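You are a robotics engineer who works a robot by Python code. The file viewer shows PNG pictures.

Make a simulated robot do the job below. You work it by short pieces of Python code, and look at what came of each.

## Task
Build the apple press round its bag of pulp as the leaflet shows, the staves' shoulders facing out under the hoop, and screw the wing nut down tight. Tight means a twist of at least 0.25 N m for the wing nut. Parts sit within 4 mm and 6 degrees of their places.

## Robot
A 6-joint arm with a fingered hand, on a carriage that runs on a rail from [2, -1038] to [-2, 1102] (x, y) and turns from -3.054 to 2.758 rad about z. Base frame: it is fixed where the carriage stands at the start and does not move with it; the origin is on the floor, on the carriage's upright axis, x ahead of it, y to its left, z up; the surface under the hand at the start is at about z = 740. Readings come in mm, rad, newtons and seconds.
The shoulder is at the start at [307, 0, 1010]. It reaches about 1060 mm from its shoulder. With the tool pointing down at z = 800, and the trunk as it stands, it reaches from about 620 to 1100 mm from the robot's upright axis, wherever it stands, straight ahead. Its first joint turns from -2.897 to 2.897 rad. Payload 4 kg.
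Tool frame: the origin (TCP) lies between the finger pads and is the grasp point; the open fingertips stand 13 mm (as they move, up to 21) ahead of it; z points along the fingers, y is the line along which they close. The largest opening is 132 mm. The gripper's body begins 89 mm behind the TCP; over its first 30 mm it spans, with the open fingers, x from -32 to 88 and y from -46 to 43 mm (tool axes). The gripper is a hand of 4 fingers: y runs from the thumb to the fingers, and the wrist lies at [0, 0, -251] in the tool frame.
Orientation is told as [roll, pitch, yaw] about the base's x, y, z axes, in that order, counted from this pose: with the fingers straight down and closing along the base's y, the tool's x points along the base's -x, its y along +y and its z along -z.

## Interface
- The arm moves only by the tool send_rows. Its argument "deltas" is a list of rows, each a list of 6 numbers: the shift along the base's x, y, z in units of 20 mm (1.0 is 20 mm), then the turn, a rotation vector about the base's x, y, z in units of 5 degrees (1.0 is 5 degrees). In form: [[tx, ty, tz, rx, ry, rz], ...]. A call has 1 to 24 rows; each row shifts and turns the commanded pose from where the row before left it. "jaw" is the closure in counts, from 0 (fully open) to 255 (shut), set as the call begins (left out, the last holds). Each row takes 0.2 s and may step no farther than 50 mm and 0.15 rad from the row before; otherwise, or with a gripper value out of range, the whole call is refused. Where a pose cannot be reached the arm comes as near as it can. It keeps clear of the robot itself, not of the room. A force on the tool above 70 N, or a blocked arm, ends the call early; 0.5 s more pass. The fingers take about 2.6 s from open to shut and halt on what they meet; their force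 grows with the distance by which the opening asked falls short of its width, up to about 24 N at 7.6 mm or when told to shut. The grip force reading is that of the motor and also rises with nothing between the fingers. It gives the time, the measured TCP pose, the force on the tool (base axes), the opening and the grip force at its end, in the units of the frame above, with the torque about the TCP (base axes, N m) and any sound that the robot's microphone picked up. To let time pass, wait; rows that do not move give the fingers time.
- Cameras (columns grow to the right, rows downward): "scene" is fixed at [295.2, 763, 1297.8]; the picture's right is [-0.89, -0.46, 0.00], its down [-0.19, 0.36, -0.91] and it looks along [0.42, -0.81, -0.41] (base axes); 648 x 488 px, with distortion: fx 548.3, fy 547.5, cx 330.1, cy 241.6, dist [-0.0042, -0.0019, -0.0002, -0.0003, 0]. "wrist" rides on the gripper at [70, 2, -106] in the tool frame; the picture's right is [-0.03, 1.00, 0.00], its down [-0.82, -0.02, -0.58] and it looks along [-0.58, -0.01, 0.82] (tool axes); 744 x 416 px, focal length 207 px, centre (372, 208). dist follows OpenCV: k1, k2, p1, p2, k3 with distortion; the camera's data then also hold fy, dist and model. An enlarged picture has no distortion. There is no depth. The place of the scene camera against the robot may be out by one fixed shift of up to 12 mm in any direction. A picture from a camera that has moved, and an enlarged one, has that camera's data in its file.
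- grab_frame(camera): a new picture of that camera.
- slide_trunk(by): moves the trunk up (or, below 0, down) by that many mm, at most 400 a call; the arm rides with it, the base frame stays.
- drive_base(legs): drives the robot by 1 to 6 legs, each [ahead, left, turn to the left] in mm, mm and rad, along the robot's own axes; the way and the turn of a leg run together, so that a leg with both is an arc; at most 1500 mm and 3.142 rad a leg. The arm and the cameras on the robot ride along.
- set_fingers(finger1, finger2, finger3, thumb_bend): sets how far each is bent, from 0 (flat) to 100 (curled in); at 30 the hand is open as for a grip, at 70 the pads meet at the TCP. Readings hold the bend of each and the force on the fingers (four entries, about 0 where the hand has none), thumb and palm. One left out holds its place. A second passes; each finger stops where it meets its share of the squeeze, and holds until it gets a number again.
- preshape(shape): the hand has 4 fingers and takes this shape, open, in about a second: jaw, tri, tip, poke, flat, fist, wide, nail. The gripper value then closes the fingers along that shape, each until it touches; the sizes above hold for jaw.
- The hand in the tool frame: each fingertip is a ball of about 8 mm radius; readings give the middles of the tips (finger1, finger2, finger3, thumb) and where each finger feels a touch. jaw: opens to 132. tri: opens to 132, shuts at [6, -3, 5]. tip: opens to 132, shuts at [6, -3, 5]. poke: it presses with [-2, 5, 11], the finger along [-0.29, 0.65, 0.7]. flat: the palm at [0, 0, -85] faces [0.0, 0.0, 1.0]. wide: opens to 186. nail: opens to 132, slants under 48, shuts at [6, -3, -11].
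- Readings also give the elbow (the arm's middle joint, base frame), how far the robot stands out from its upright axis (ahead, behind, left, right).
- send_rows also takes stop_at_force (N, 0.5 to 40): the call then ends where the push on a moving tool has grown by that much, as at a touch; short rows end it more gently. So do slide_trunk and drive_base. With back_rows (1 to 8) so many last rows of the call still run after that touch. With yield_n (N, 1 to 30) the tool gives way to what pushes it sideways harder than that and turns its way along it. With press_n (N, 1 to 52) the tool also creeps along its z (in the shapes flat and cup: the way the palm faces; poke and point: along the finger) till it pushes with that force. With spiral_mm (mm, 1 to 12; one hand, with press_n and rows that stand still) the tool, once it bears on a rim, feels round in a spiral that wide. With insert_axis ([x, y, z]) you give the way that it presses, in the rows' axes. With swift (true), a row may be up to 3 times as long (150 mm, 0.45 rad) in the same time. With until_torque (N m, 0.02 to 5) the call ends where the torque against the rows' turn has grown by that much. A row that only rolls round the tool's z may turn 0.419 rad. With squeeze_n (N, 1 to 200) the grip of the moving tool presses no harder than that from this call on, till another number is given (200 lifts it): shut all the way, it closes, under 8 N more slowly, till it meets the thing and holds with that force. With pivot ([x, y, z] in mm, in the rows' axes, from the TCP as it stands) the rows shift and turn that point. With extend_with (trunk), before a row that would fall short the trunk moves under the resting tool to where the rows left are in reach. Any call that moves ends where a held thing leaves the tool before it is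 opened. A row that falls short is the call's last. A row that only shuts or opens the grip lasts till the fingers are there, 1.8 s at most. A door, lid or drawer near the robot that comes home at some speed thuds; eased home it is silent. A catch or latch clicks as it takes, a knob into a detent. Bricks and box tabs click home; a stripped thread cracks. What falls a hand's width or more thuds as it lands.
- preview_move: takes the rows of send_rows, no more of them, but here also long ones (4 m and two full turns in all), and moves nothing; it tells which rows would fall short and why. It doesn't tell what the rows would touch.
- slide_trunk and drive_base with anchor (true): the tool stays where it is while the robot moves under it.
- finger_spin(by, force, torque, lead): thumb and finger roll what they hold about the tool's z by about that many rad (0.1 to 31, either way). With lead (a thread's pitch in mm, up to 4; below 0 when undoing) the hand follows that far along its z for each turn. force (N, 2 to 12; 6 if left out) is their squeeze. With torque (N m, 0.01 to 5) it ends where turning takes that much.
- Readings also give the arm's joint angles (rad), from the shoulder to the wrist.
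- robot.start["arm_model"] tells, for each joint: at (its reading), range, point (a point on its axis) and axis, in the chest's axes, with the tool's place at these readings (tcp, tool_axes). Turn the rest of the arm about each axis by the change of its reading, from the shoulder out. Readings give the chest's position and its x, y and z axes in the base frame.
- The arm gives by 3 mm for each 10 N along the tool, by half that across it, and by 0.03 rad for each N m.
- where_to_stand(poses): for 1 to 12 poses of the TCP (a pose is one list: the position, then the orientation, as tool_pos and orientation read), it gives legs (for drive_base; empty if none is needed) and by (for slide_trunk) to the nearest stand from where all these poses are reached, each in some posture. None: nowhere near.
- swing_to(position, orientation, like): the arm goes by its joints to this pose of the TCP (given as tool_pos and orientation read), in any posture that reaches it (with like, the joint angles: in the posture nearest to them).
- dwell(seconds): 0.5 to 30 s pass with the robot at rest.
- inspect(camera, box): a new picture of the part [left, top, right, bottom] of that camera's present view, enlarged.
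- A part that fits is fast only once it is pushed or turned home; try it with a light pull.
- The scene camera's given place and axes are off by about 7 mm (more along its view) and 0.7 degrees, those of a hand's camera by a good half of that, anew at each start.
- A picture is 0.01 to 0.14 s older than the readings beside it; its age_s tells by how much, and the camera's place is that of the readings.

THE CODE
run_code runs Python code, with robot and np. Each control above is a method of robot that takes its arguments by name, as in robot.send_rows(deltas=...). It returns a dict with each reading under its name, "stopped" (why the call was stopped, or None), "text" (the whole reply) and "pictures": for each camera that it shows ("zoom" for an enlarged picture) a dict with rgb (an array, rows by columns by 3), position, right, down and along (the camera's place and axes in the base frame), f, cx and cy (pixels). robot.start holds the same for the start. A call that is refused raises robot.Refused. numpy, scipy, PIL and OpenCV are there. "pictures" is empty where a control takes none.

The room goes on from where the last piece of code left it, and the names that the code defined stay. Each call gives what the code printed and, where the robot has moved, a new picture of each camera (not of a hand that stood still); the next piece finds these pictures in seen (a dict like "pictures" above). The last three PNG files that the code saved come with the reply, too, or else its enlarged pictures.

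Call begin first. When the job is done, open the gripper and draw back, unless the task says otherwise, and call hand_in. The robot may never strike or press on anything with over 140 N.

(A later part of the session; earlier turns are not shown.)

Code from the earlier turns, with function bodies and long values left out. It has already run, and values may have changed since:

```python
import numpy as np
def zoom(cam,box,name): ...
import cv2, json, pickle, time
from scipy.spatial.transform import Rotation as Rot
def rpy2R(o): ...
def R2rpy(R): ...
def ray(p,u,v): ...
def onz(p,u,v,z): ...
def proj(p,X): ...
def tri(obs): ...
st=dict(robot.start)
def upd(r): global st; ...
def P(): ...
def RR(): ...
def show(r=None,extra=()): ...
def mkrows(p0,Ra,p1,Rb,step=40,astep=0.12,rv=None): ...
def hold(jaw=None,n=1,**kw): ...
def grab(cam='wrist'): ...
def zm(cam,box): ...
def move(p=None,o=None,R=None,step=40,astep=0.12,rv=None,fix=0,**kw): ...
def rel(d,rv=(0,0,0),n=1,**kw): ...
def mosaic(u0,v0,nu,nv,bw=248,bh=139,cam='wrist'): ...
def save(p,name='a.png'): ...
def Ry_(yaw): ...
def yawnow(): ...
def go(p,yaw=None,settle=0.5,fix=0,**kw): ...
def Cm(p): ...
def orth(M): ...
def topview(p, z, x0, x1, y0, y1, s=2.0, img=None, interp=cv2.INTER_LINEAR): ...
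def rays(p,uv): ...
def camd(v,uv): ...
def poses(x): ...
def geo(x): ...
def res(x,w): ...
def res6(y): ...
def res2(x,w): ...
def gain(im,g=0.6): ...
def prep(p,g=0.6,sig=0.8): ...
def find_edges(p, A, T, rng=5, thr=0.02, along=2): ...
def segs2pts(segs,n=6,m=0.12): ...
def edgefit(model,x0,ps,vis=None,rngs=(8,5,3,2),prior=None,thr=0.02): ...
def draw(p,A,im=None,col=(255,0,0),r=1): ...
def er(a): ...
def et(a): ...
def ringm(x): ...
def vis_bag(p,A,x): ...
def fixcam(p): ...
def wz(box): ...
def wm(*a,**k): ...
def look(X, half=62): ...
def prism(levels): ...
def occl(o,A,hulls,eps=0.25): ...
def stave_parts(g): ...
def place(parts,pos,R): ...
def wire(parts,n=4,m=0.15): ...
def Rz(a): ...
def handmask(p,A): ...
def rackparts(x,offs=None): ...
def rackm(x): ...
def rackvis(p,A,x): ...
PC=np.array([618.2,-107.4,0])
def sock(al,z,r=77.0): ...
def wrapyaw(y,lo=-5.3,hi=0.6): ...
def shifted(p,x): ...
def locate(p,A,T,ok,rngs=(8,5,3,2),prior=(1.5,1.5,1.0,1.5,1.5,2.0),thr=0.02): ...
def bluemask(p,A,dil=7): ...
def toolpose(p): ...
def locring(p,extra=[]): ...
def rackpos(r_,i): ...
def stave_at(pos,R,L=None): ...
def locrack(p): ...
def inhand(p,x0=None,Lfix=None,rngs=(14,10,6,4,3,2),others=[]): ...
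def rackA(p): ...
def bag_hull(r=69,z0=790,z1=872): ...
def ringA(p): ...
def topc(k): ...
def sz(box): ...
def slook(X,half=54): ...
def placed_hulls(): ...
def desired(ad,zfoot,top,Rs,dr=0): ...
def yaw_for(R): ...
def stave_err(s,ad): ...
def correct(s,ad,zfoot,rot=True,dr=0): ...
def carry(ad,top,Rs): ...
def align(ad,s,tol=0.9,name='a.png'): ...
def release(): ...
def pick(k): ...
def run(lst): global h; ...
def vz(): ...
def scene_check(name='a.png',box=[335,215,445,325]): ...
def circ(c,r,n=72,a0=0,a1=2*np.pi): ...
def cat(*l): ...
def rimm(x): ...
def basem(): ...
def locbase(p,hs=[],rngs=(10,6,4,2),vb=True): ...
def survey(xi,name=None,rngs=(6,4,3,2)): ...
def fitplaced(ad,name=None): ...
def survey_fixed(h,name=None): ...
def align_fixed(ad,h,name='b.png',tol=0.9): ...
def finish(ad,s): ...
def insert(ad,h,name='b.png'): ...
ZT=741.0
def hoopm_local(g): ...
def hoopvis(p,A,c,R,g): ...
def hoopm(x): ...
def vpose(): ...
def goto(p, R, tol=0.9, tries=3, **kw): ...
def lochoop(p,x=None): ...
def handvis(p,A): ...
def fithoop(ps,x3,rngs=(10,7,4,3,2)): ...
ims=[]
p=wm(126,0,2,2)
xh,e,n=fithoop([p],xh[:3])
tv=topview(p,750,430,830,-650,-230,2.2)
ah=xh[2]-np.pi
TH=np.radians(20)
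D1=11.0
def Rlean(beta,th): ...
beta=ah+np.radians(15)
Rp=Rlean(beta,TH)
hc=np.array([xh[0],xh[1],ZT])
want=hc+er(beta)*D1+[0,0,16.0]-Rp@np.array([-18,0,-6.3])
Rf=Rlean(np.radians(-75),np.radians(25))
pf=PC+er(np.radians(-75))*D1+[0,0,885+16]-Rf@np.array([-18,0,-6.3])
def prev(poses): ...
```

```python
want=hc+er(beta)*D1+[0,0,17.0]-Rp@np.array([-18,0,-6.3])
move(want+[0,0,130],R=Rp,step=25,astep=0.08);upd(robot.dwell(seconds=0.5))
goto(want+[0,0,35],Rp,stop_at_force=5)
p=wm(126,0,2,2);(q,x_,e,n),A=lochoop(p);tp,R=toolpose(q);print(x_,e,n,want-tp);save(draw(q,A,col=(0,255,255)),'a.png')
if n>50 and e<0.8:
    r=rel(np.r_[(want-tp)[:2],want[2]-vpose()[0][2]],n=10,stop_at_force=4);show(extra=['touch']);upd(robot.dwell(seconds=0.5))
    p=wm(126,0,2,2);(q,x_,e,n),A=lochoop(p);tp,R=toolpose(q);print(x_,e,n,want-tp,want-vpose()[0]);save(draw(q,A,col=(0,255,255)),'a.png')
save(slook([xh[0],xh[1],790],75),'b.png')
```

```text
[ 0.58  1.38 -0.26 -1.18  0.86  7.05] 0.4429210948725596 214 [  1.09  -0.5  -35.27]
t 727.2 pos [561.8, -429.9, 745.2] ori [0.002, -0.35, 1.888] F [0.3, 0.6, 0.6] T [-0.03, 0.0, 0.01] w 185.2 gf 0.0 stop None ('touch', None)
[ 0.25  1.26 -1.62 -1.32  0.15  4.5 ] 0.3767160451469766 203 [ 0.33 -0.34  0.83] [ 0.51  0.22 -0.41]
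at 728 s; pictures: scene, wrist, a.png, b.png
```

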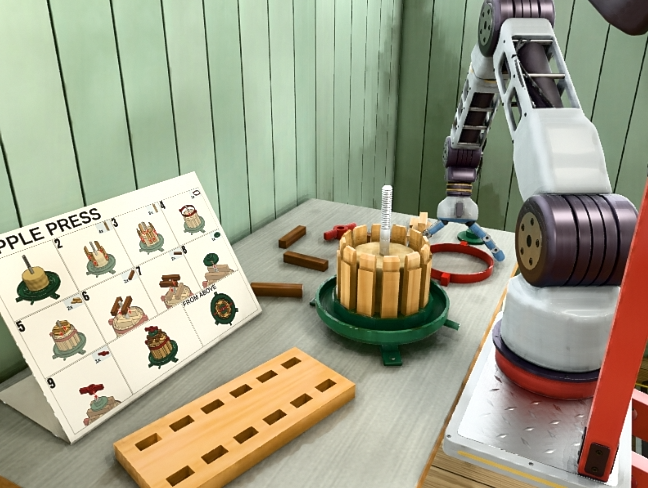

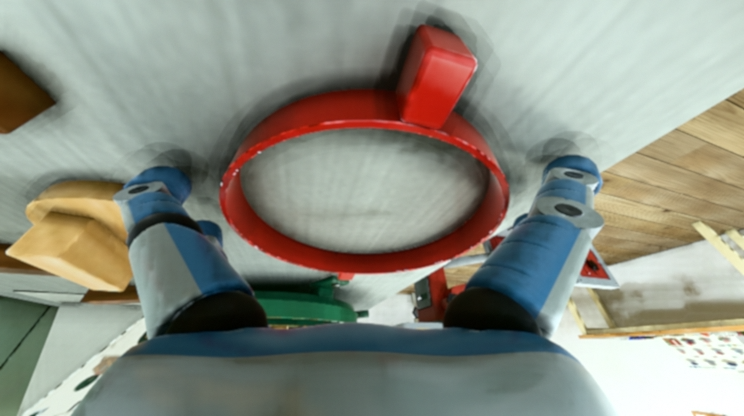

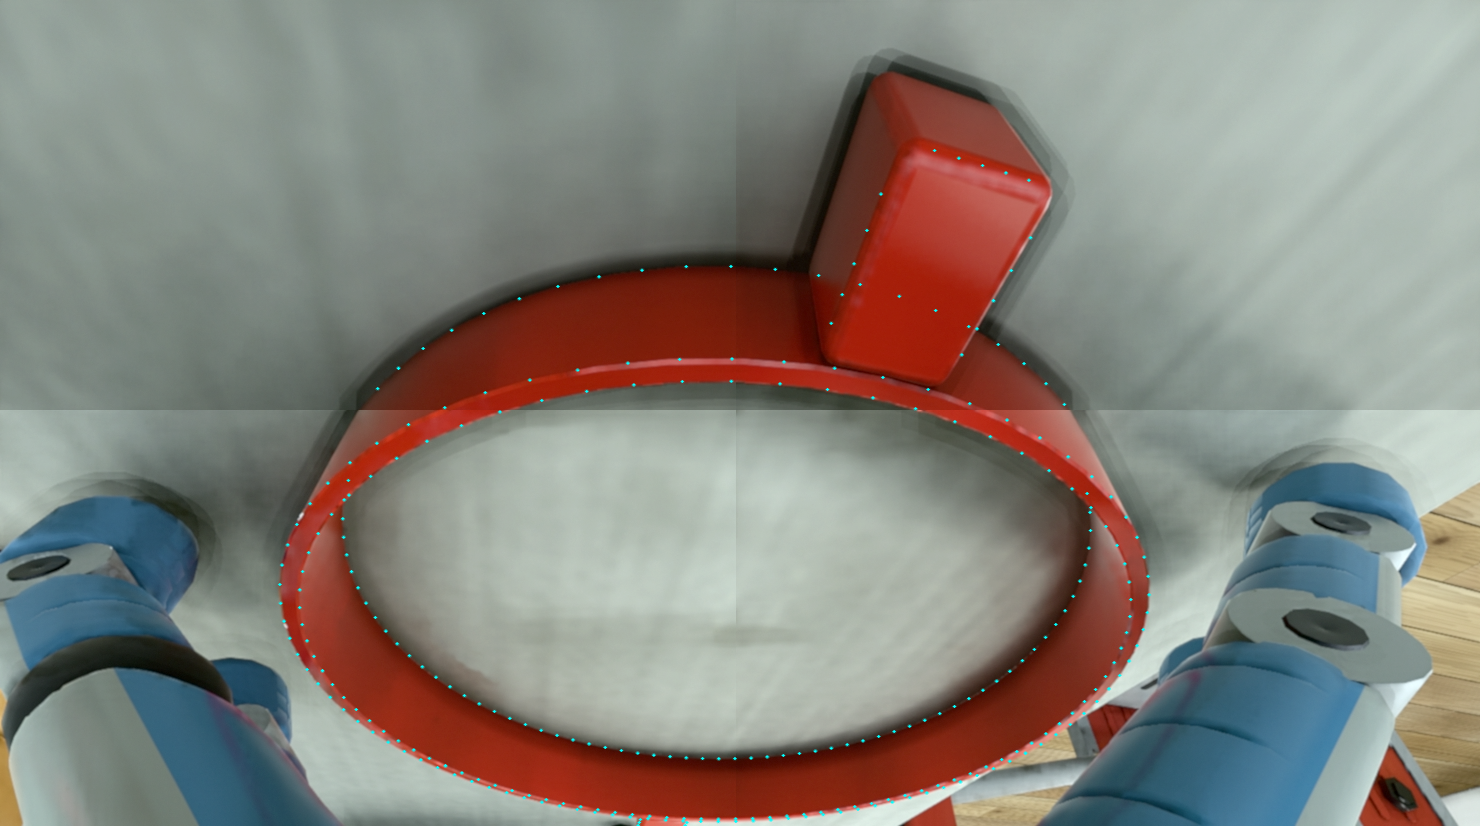

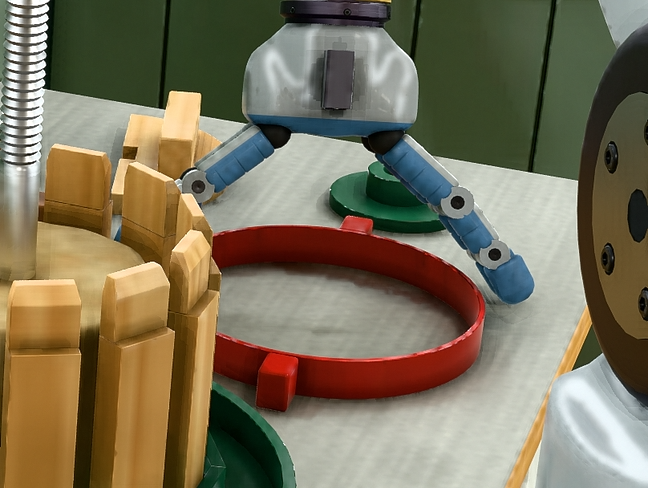

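```python
upd(robot.set_fingers(finger2=25,finger3=25));hold(n=3);show(extra=['mean force','fingertips','finger forces','touch','bend'])
save(slook([xh[0],xh[1],790],75),'a.png')
r=rel([0,0,8],n=6);hold(n=6);show(extra=['mean force','fingertips','finger forces','touch'])
save(slook([xh[0],xh[1],790],75),'b.png')
```

```text
t 729.4 pos [563.1, -429.5, 746.7] ori [0.002, -0.35, 1.888] F [1.4, -0.7, 1.4] T [0.01, 0.01, -0.01] w 188.7 gf 6.2 stop None ('mean force', [0.5, -0.38, 1.83]) ('fingertips', [[18.1, 102.6, -12.6], [-17.9, 91.9, -4.2], [-18.0, -93.0, -5.1], [17.5, -101.5, -14.6]]) ('finger forces', [0.0, 6.9, 7.6, 0.0, 0.0, 0.0]) ('touch', [None, [-17.9, 83.9, -9.5], [-18.3, -84.6, -10.0], None]) ('bend', [1.0, 13.0, 12.0, 0.0])
t 732.3 pos [561.3, -430.5, 754.3] ori [0.002, -0.35, 1.888] F [1.5, -0.3, 1.0] T [-0.03, 0.05, -0.01] w 188.7 gf 5.3 stop None ('mean force', [0.96, -0.57, 0.8]) ('fingertips', [[18.1, 102.6, -12.6], [-17.7, 90.4, -3.9], [-18.6, -89.7, -3.2], [17.5, -101.5, -14.6]]) ('finger forces', [0.1, 4.5, 5.2, 0.1, 0.0, 0.0]) ('touch', [None, [-17.5, 84.9, -1.6], [-18.8, -85.1, -2.4], None])
at 732 s; pictures: scene, wrist, a.png, b.png
```

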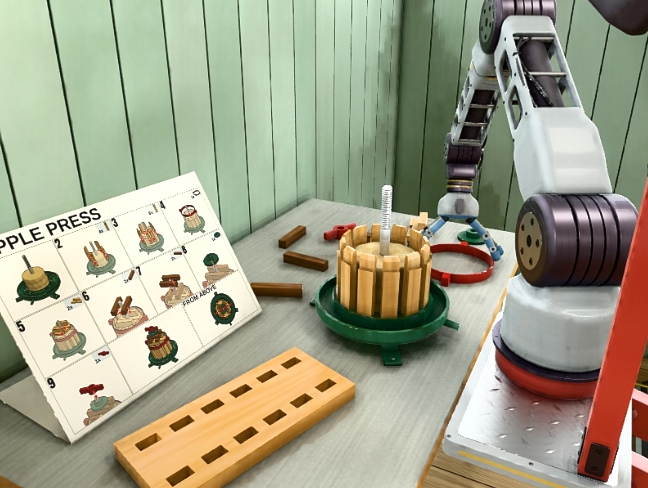

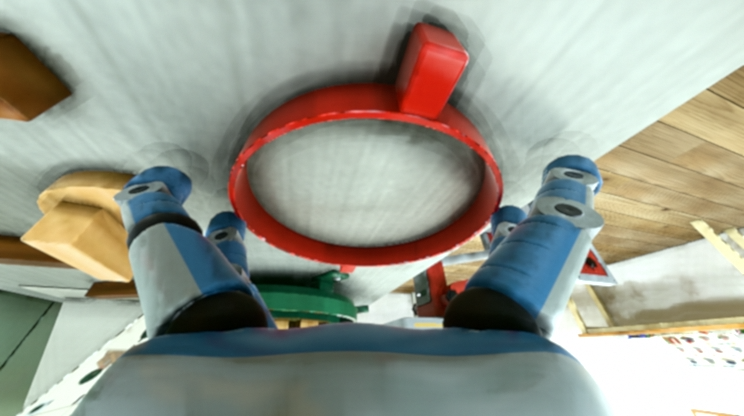

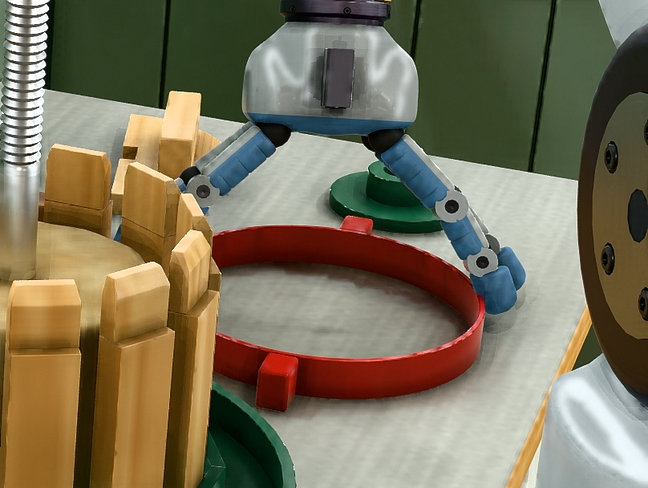

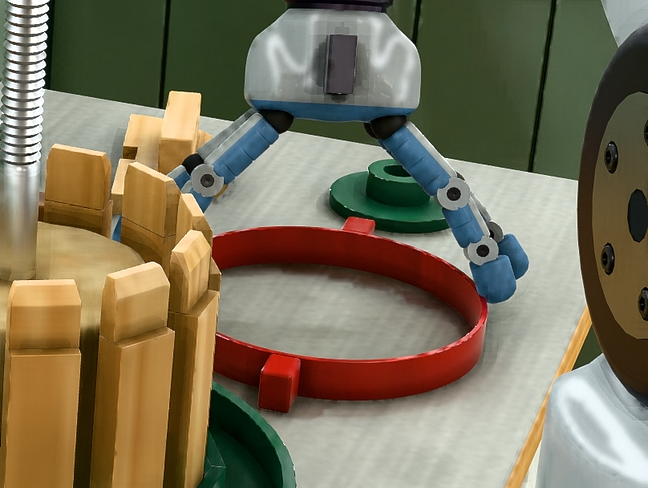

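```python
upd(robot.set_fingers(finger2=0,finger3=0));show(extra=['fingertips'])
r=rel([0,0,30],n=4,stop_at_force=4);rel([0,0,110],n=5)
move(P(),R=Ry_(-4.66),astep=0.08)
upd(robot.preshape(shape='jaw'));hold(185)
go([562,-470,900],-4.66)
p=wm(126,0,2,2);xh,e,n=fithoop([p],xh[:3]);print(xh[:3].round(3).tolist(),e,n)
ah=xh[2]-np.pi;YH=ah-np.pi;Rp=Ry_(YH)
lug=np.array([xh[0],xh[1],0])+er(ah)*97.5
want=np.r_[lug[:2],756.5]-Rp@np.array([-18,0,0])
go(np.r_[want[:2],800],YH)
p=wm(248,100,1,2);(q,x_,e,n),A=lochoop(p);tp,R=toolpose(q);print(x_,e,n,R.T@(want-tp));save(draw(q,A,col=(0,255,255)),'a.png')
e_=onz(q,385,66,741)
if n>80 and e<0.7:
    r=rel(np.r_[(want-tp)[:2],want[2]-vpose()[0][2]],n=8,stop_at_force=4);show();upd(robot.dwell(seconds=0.5))
    p=wm(248,100,1,2);(q,x_,e,n),A=lochoop(p);tp,R=toolpose(q);print(x_,e,n,R.T@(want-tp),vpose()[0]);save(draw(q,A,col=(0,255,255)),'b.png')
```

```text
t 733.3 pos [561.1, -430.3, 754.1] ori [0.002, -0.35, 1.888] F [-0.3, 0.5, 0.9] T [0.0, 0.03, -0.05] w 188.8 gf 0.1 stop None ('fingertips', [[18.1, 102.6, -12.6], [-17.4, 104.2, -13.4], [-18.0, -104.1, -13.3], [17.5, -101.5, -14.6]])
[554.284, -404.886, 1.625] 0.4083046021621026 110
[ 2.1  -0.1   1.04 -3.89 -0.43  4.38] 0.39547833543921074 133 [-2.66  0.69 42.23]
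t 746.5 pos [558.4, -520.5, 757.8] ori [-0.007, -0.005, 1.625] F [0.5, 0.8, -0.3] T [0.02, -0.01, 0.0] w 36.2 gf 0.0 stop None
[ 1.7   0.72 -1.97 -0.52  0.87  4.13] 0.1480621648476545 66 [ 0.41 -1.68 -0.26] [ 557.82 -520.52  758.09]
at 747 s; pictures: scene, wrist, a.png, b.png
```

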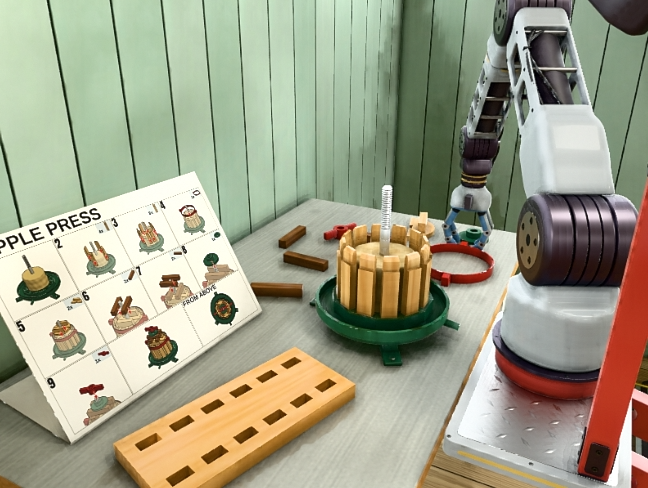

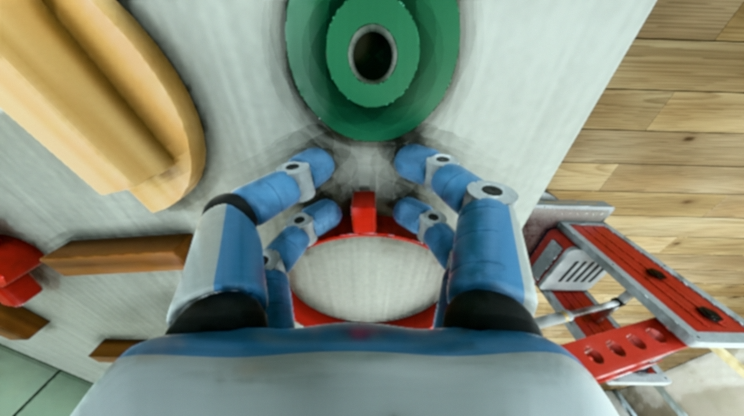

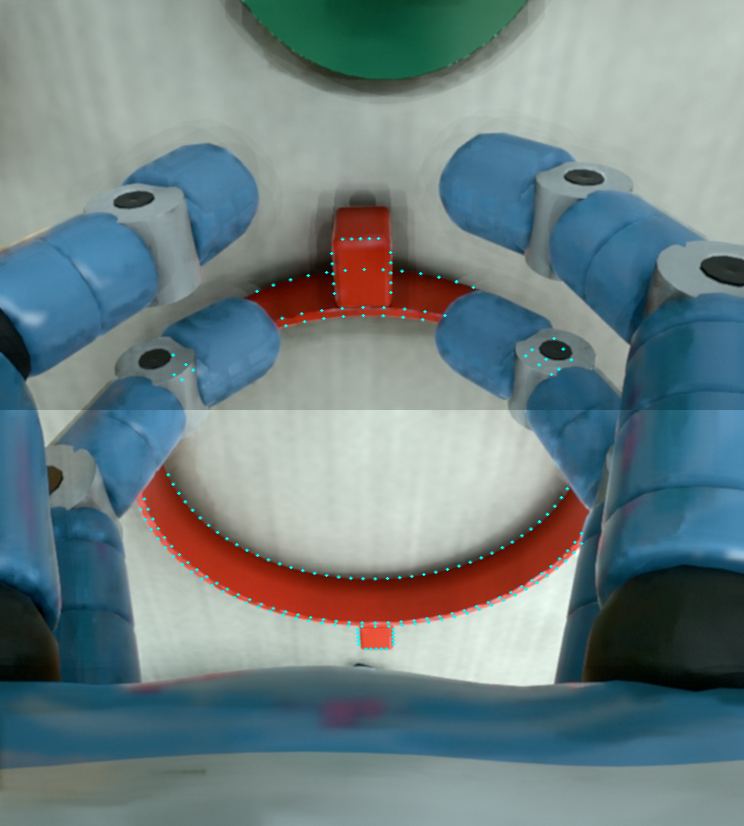

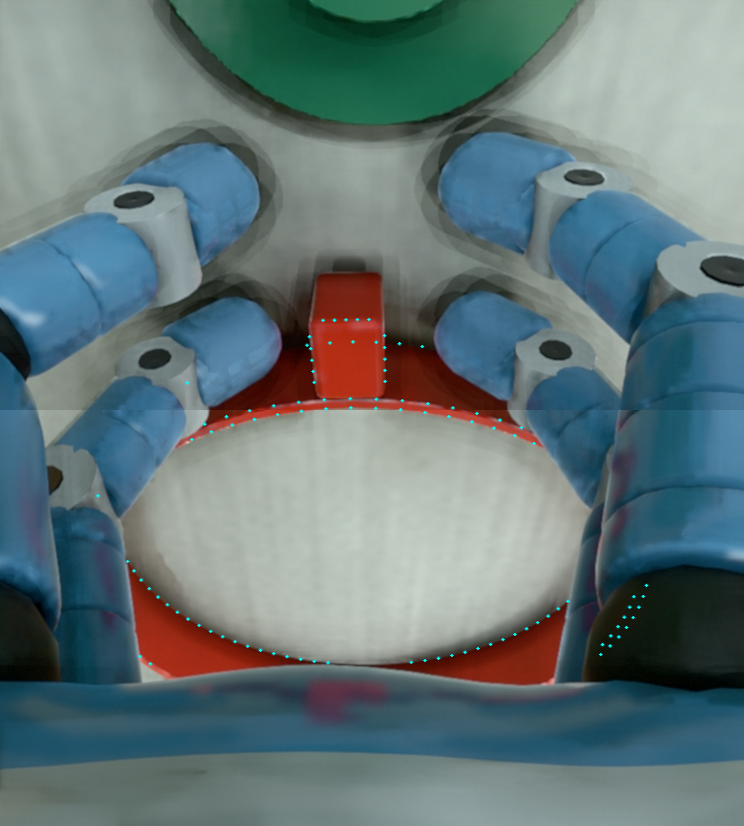

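```python
rel(R@np.array([-1.0,-1.7,1.0]));upd(robot.dwell(seconds=0.5))
hold(255);hold(n=3);show(extra=['fingertips','finger forces','touch'])
PIV=np.array([-18,0,4.0])
def pivot(): tp,R=vpose();return tp+R@PIV
pv=pivot();print(pv)
uh=-er(ah)  # from the held lug to the far lug
hinge=np.array([xh[0],xh[1],ZT])+uh*107
d=pv-hinge;Lh=np.hypot(d@uh,d[2]);g0=np.arctan2(d[2],-(d@uh));print(Lh,np.degrees(g0))
def path(pts,**kw):
    pts=np.array(pts);D=np.diff(pts,axis=0)
    rows=[list(map(float,np.r_[d/20,0,0,0])) for d in D]
    while rows:
        r=upd(robot.send_rows(deltas=rows[:24],**kw));rows=rows[24:]
        if r['stopped']: print('STOP',r['stopped']);break
    return r
arc=lambda g:hinge+Lh*(-uh*np.cos(g)+np.array([0,0,np.sin(g)]))
path([arc(g) for g in np.linspace(g0,np.radians(48),21)]);hold(n=4);show(extra=['mean force','fingertips','finger forces','touch'])
save(wm(248,100,1,2),'a.png');save(slook(pivot()+[0,60,-60],90),'b.png')
```

```text
t 750.8 pos [560.9, -519.1, 756.5] ori [-0.007, -0.003, 1.625] F [0.3, 0.1, -1.6] T [-0.06, -0.02, -0.02] w 4.8 gf 24.1 stop None ('fingertips', [[18.5, 3.3, 3.6], [-17.7, 12.6, 4.9], [-17.5, -11.7, 4.0], [18.6, -6.8, 4.7]]) ('finger forces', [0.0, 20.8, 20.8, 0.0, 0.0, 0.0]) ('touch', [None, [-18.9, 7.7, 4.4], [-18.0, -7.7, 4.1], None])
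[ 559.4  -501.9   753.32]
204.52281368177518 3.4538601315428967
t 756.1 pos [554.8, -451.5, 895.1] ori [-0.007, -0.001, 1.625] F [0.2, 0.6, -2.3] T [-0.14, -0.02, 0.0] w 4.8 gf 23.7 stop None ('mean force', [0.02, 0.37, -2.68]) ('fingertips', [[18.5, 3.3, 3.6], [-17.7, 12.6, 4.9], [-17.5, -11.7, 4.0], [18.6, -6.8, 4.7]]) ('finger forces', [0.0, 20.8, 20.7, 0.0, 0.0, 0.0]) ('touch', [None, [-17.8, 7.9, 4.6], [-18.1, -8.0, 3.9], None])
at 756 s; pictures: scene, wrist, a.png, b.png
```

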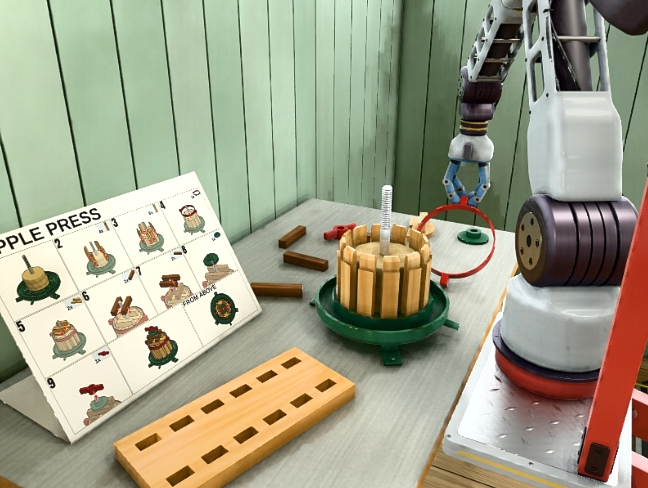

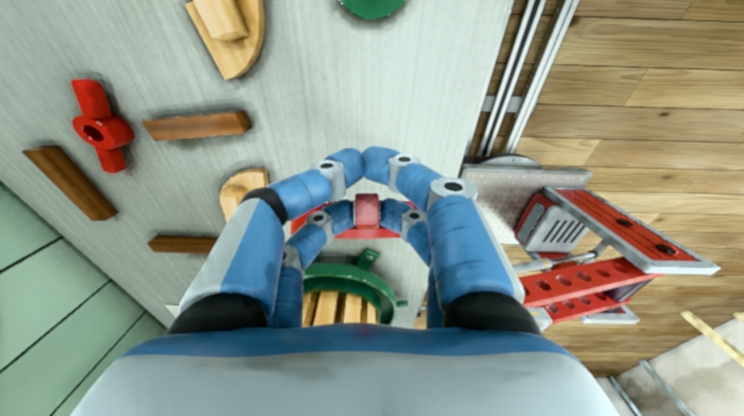

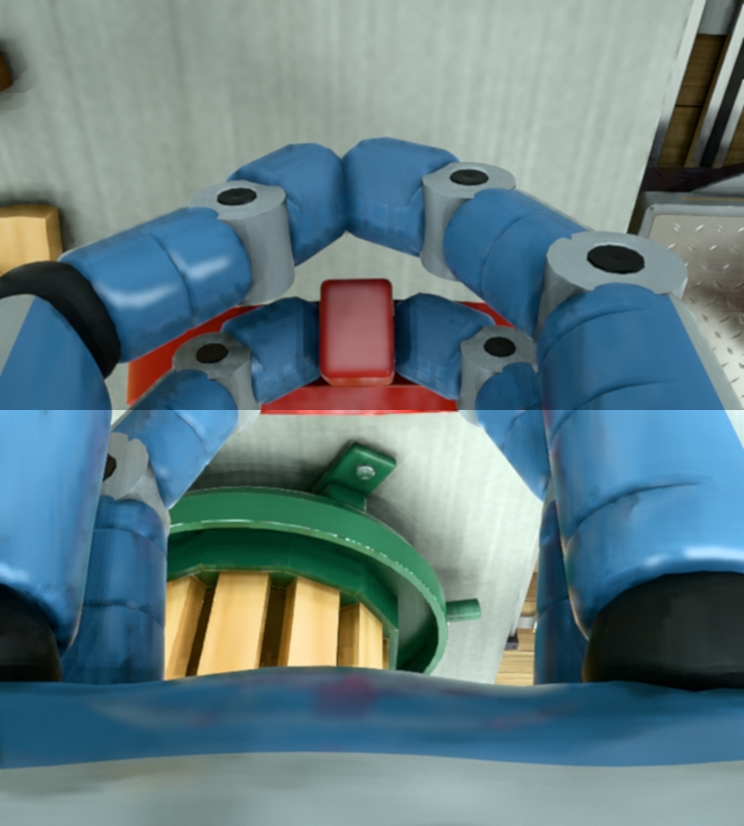

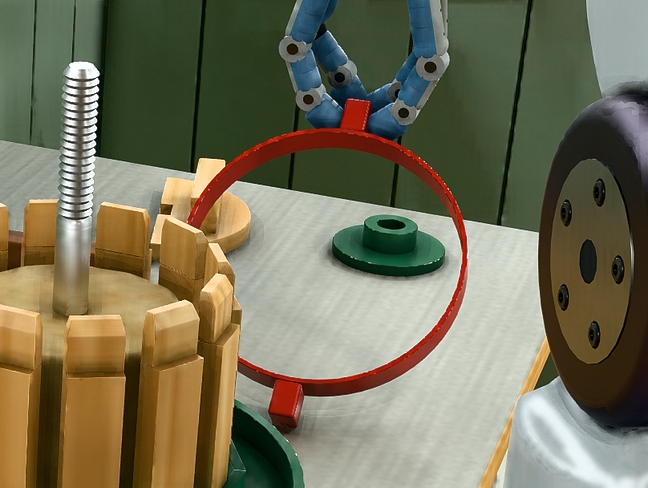

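```python
path([arc(g) for g in np.linspace(np.radians(48),np.radians(90),21)]);hold(n=3);show(extra=['mean force'])
rel([0,0,40],n=8);hold(n=6);show(extra=['mean force','fingertips','finger forces','touch'])
save(wm(248,60,1,2),'a.png');save(slook(pivot()+[0,0,-90],100),'b.png')
```

```text
t 761.2 pos [548.1, -314.1, 948.0] ori [-0.007, -0.001, 1.625] F [-0.6, -1.3, -1.6] T [-0.1, -0.02, 0.02] w 4.7 gf 24.3 stop None ('mean force', [0.2, -0.41, -2.19])
t 764.5 pos [548.5, -314.4, 986.9] ori [-0.007, -0.001, 1.625] F [0.2, 0.8, -3.7] T [-0.09, -0.02, 0.04] w 4.7 gf 23.9 stop None ('mean force', [-0.07, -0.13, -3.53]) ('fingertips', [[18.5, 3.3, 3.6], [-17.7, 12.6, 4.9], [-17.5, -11.7, 4.0], [18.6, -6.8, 4.7]]) ('finger forces', [0.0, 21.0, 21.0, 0.0, 0.1, 0.1]) ('touch', [None, [-17.8, 7.8, 5.2], [-17.3, -7.9, 4.2], None])
at 765 s; pictures: scene, wrist, a.png, b.png
```

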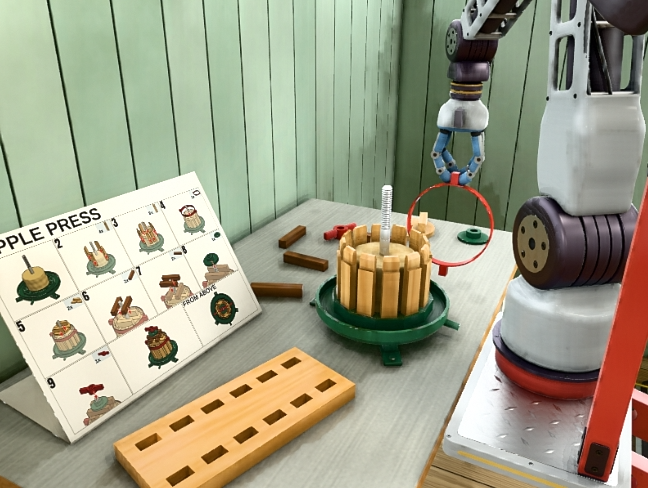

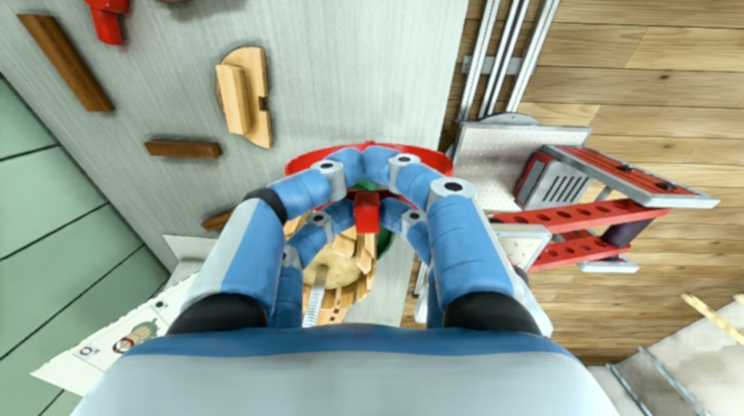

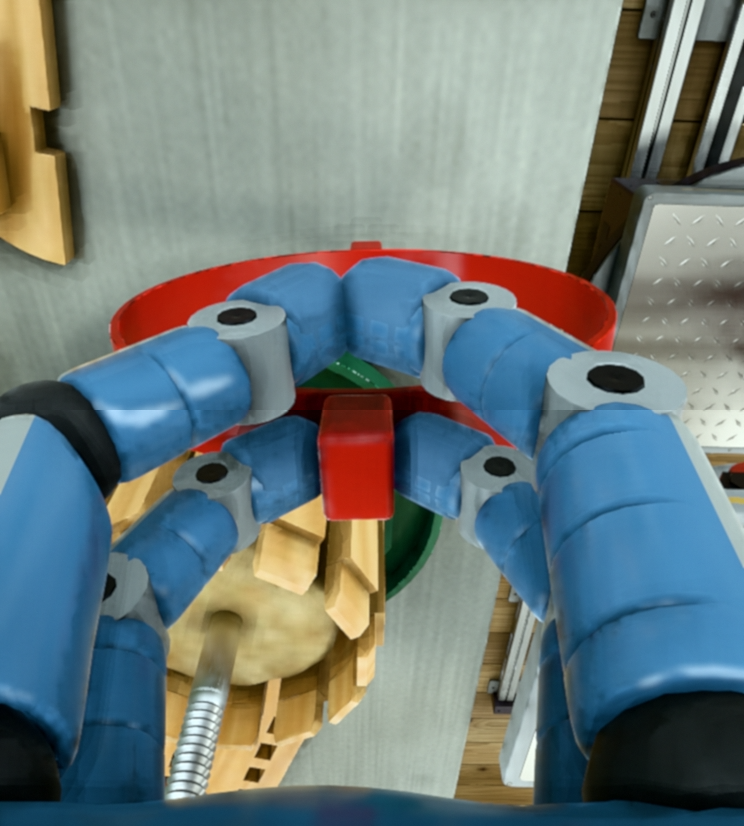

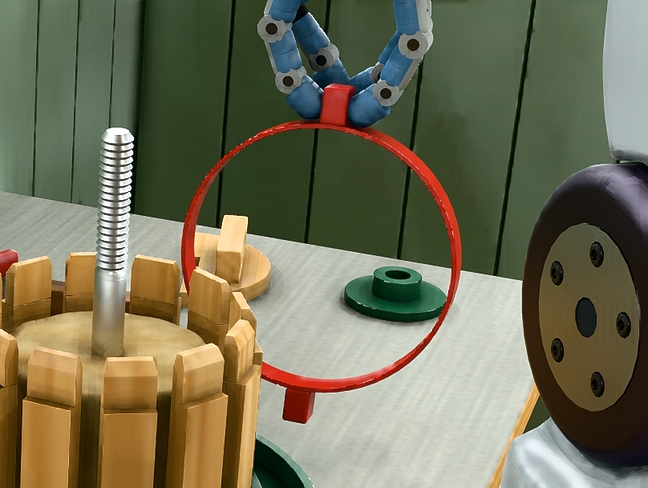

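```python
go([560,-314,1255],settle=0.5,step=20);show()
r=upd(robot.drive_base(legs=[[0,120,0]]));show(extra=['robot x, y, heading','finger forces'])
YF=-1.5*np.pi;Rf=Ry_(YF)
tcp_for=lambda pv:np.array(pv)-Rf@PIV
prev([(tcp_for([618.1,0,1250]),Rf),(tcp_for([618.1,0,1103]),Rf),(tcp_for([618.1,-160,1060]),Rf),(tcp_for([618.1,-222,920]),Rf),(tcp_for([618.1,-204,895]),Rf)])
go(tcp_for([618.1,0,1250]),YF,step=15,astep=0.02);show(extra=['joint angles'])
go(tcp_for([618.1,0,1150]),YF,step=12);upd(robot.dwell(seconds=1));show()
pw=wm(248,60,1,2);ps=slook(pivot()+[0,0,-110],110)
save(pw,'a.png');save(ps,'b.png')
```

```text
t 768.9 pos [559.9, -313.4, 1257.3] ori [0.002, 0.005, 1.626] F [-0.2, 0.2, -4.0] T [-0.14, -0.04, -0.02] w 4.7 gf 24.0 stop None
t 770.3 pos [560.7, -192.1, 1256.5] ori [0.002, 0.005, 1.626] F [0.3, -0.2, -3.8] T [-0.17, 0.01, -0.04] w 4.7 gf 23.6 stop None ('robot x, y, heading', [-0.9, 119.6, -0.006]) ('finger forces', [0.1, 20.9, 20.9, 0.1, 0.1, 0.0])
every row is in reach
fingertips at the last pose, as now bent (base frame): [[614.0, -241.0, 895.0], [605.0, -205.0, 894.0], [630.0, -205.0, 895.0], [624.0, -241.0, 895.0]]
t 774.0 pos [615.6, -17.5, 1253.4] ori [0.002, 0.007, 1.568] F [0.1, 0.9, -3.3] T [-0.08, 0.0, -0.01] w 4.7 gf 23.6 stop None ('joint angles', [0.414, -0.175, 0.0, 1.663, -0.009, 1.651, 2.724])
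t 778.1 pos [620.6, -19.8, 1154.7] ori [-0.003, 0.001, 1.571] F [0.1, 0.6, -2.7] T [-0.13, 0.01, -0.03] w 4.7 gf 23.8 stop None
at 778 s; pictures: scene, wrist, a.png, b.png
```

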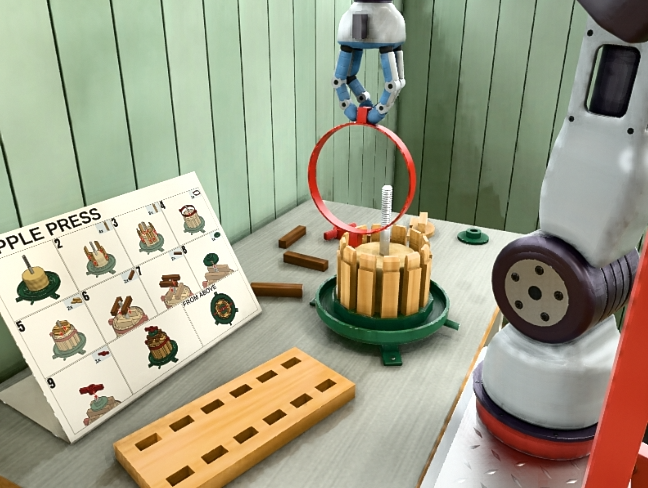

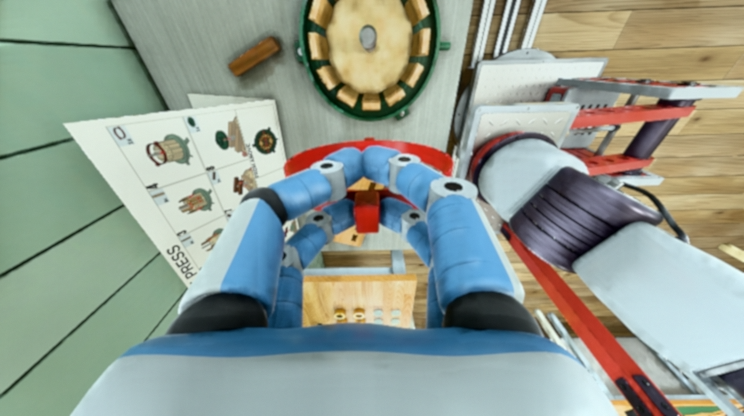

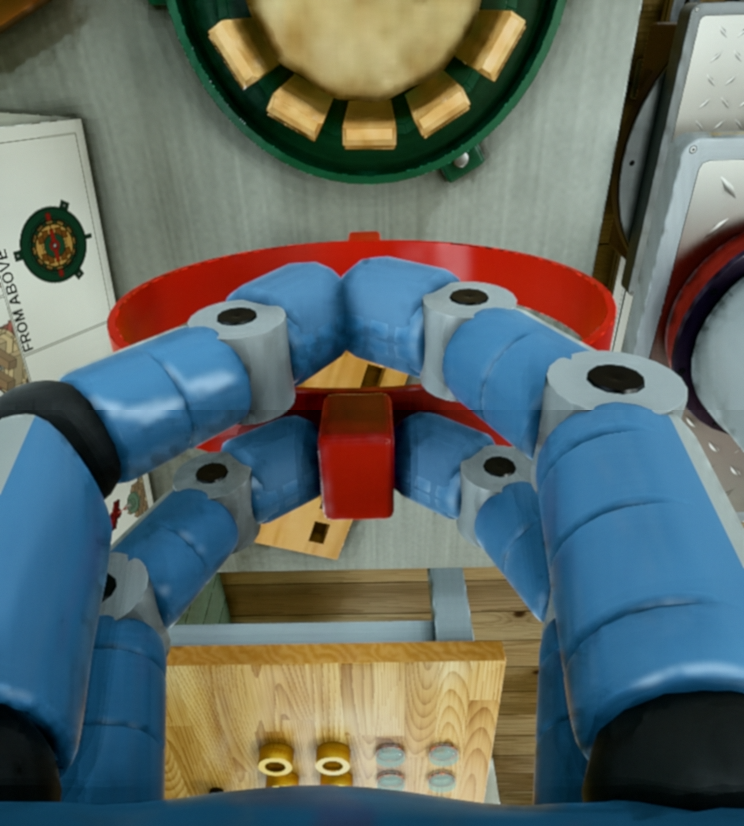

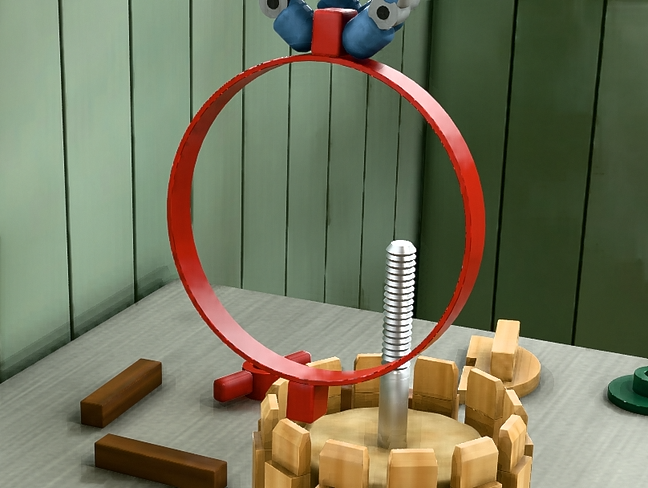

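```python
RI,RO,HH,LW,LR=83.5,86.4,21.3,8.1,108.1
def hoop_geom():
    l=[circ([0,0,z],r,60) for z in(0,HH) for r in(RI,RO)];hulls=[]
    for sg in(1,-1):
        Vv,E=prism([(0.5,min(sg*RO,sg*LR),max(sg*RO,sg*LR),LW),(HH-0.7,min(sg*RO,sg*LR),max(sg*RO,sg*LR),LW)])
        l.append(wire([(Vv,E)],3,0.25));hulls.append(Vv)
    a=np.linspace(0,2*np.pi,49)
    for i in range(48): hulls.append(np.array([[r*np.cos(t),r*np.sin(t),z] for t in a[i:i+2] for r in(RI+0.2,RO) for z in(0,HH)]))
    return cat(*l),hulls
(HA,HT),HHULL=hoop_geom()
def redmask(p):
    if 'rm' not in p:
        im=p['rgb'].astype(int);m=((im[...,0]>1.9*im[...,1])&(im[...,0]>1.9*im[...,2])&(im[...,0]>50)).astype(np.uint8)
        p['rm']=cv2.dilate(m,np.ones((9,9),np.uint8))
    return p['rm']
def onred(p,A):
    uv=proj(p,A);m=redmask(p);H,Wd=m.shape
    return m[np.clip(uv[:,1],0,H-1).astype(int),np.clip(uv[:,0],0,Wd-1).astype(int)]>0
def hoop6(ps,c0,R0_,rngs=(12,8,5,3,2),prior=(8,8,8,5,5,5),name=None):
    pose=lambda x:(c0+x[:3],Rot.from_rotvec(np.radians(x[3:])).as_matrix()@R0_)
    def mod(x): c,R=pose(x);return HA@R.T+c,HT@R.T
    def vis(p,A,x):
        c,R=pose(x);ok=~occl(R.T@(p['position']-c),HA,HHULL,eps=0.2)&~occl(p['position'],A,placed_hulls()+[bag_hull()])&bluemask(p,A,5)
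        if p['position'][1]<600: ok&=handvis(p,A)
        return ok
    x,e,n=edgefit(mod,np.zeros(6),ps,vis,rngs=rngs,prior=prior)
    c,R=pose(x);A=mod(x)[0]
    if name:
        ims=[draw(p,A[vis(p,A,x)],col=(0,255,255)) for p in ps];H=max(i.shape[0] for i in ims)
        save(np.hstack([np.pad(i,((0,H-i.shape[0]),(0,0),(0,0))) for i in ims]),name)
    return c,R,e,n
def hoop_from_pivot(pv,gam,rp=96.5,hp=12.0):
    # local x: from held lug to far lug; local z: up when flat
    ux=np.array([0,np.cos(gam),-np.sin(gam)]);uz=np.array([0,np.sin(gam),np.cos(gam)]);R=np.stack([ux,np.cross(uz,ux),uz],1)
    return pv+ux*rp-uz*hp,R
def report(c,R):
    pv=pivot();print('centre',c-PC,'gamma',round(np.degrees(np.arctan2(-R[2,0],R[1,0])),2),'side axis',np.round(R[:,1],3).tolist(),'pivot local',R.T@(pv-c),'far inner bottom',c+R@[RI,0,0]-PC,'pivot',pv-PC)
c,R=hoop_from_pivot(pivot(),np.radians(87))
c,R,e,n=hoop6([pw,ps],c,R,name='a.png');print(e,n);report(c,R)
```

```text
0.3783011438679002 231
centre [   2.7   102.35 1053.69] gamma 84.4 side axis [-1.0, 0.011, 0.003] pivot local [-95.72  -0.14  12.28] far inner bottom [  2.55 110.5  970.59] pivot [   3.14  105.23 1150.15]
at 778 s; pictures: a.png
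```

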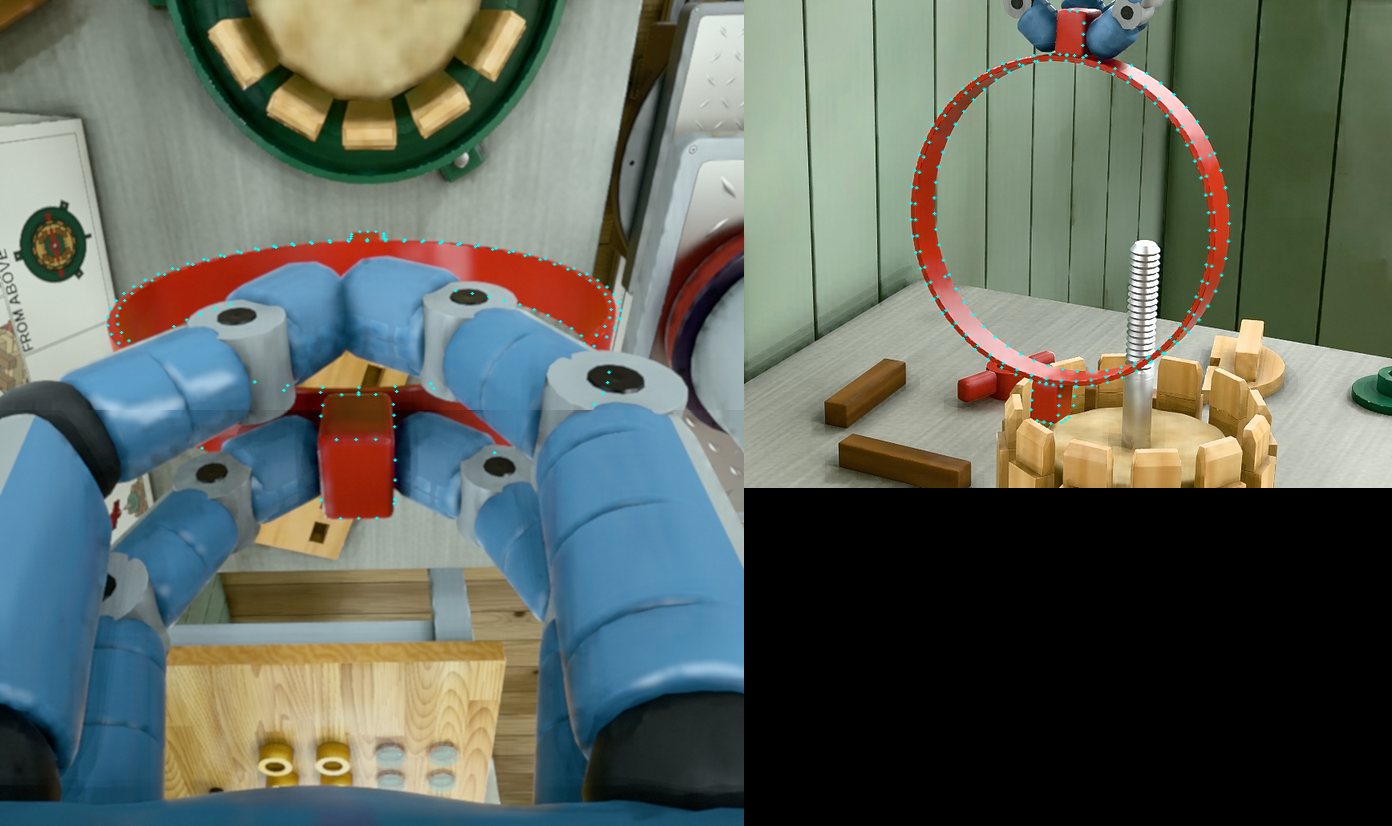

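```python
K1=np.array([0,81.3,903.8]);K2=np.array([0,77.2,910.5])
def pv_arc(gd,s,lift=0):
    g=np.radians(gd);ux=np.array([0,np.cos(g),-np.sin(g)]);uz=np.array([0,np.sin(g),np.cos(g)])
    return PC+K2-ux*(95.7+s)+uz*(12.3+max(0,(K1-K2)@uz)+lift)
p0=pv_arc(84.4,93.5,8);print(p0-PC)
goto(tcp_for(p0+[0,0,30]),Rf);goto(tcp_for(p0),Rf,stop_at_force=4)
def hoopnow(gd,name='a.png',rngs=(12,8,5,3,2)):
    pv=pivot();c,R=hoop_from_pivot(pv,np.radians(gd),95.7,12.3)
    pw=wm(186,40,1,1,372,208) if False else wm(248,60,1,2);ps=slook(c,85)
    c,R,e,n=hoop6([pw,ps],c,R,rngs=rngs,name=name);print(round(e,2),n);report(c,R);print('contact at',R.T@(PC+K2-c));return c,R
c,R=hoopnow(84.4)
path([pivot()]+[pv_arc(g,93.5) for g in np.linspace(84.4,45,23)],stop_at_force=6);hold(n=4);show(extra=['mean force'])
c,R=hoopnow(45,'b.png')
```

```text
[   0.     82.35 1101.11]
0.47 223
centre [   0.35   78.94 1005.17] gamma 84.85 side axis [-1.0, 0.015, -0.0] pivot local [-94.78  -0.38  12.15] far inner bottom [  0.5   86.43 922.01] pivot [   0.74   82.53 1100.66]
contact at [ 94.13   0.37 -10.23]
t 792.7 pos [619.8, -173.9, 1059.4] ori [-0.001, -0.001, 1.57] F [0.5, 0.8, -2.9] T [0.04, 0.01, -0.03] w 4.7 gf 23.7 stop None ('mean force', [0.16, 0.93, -1.92])
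0.38 199
centre [  1.16   9.74 976.43] gamma 46.67 side axis [-1.0, 0.009, -0.002] pivot local [-97.39  -0.67  11.65] far inner bottom [  1.82  67.03 915.69] pivot [   1.12  -48.63 1055.26]
contact at [94.24  1.92  3.82]
at 793 s; pictures: scene, wrist, a.png, b.png
```

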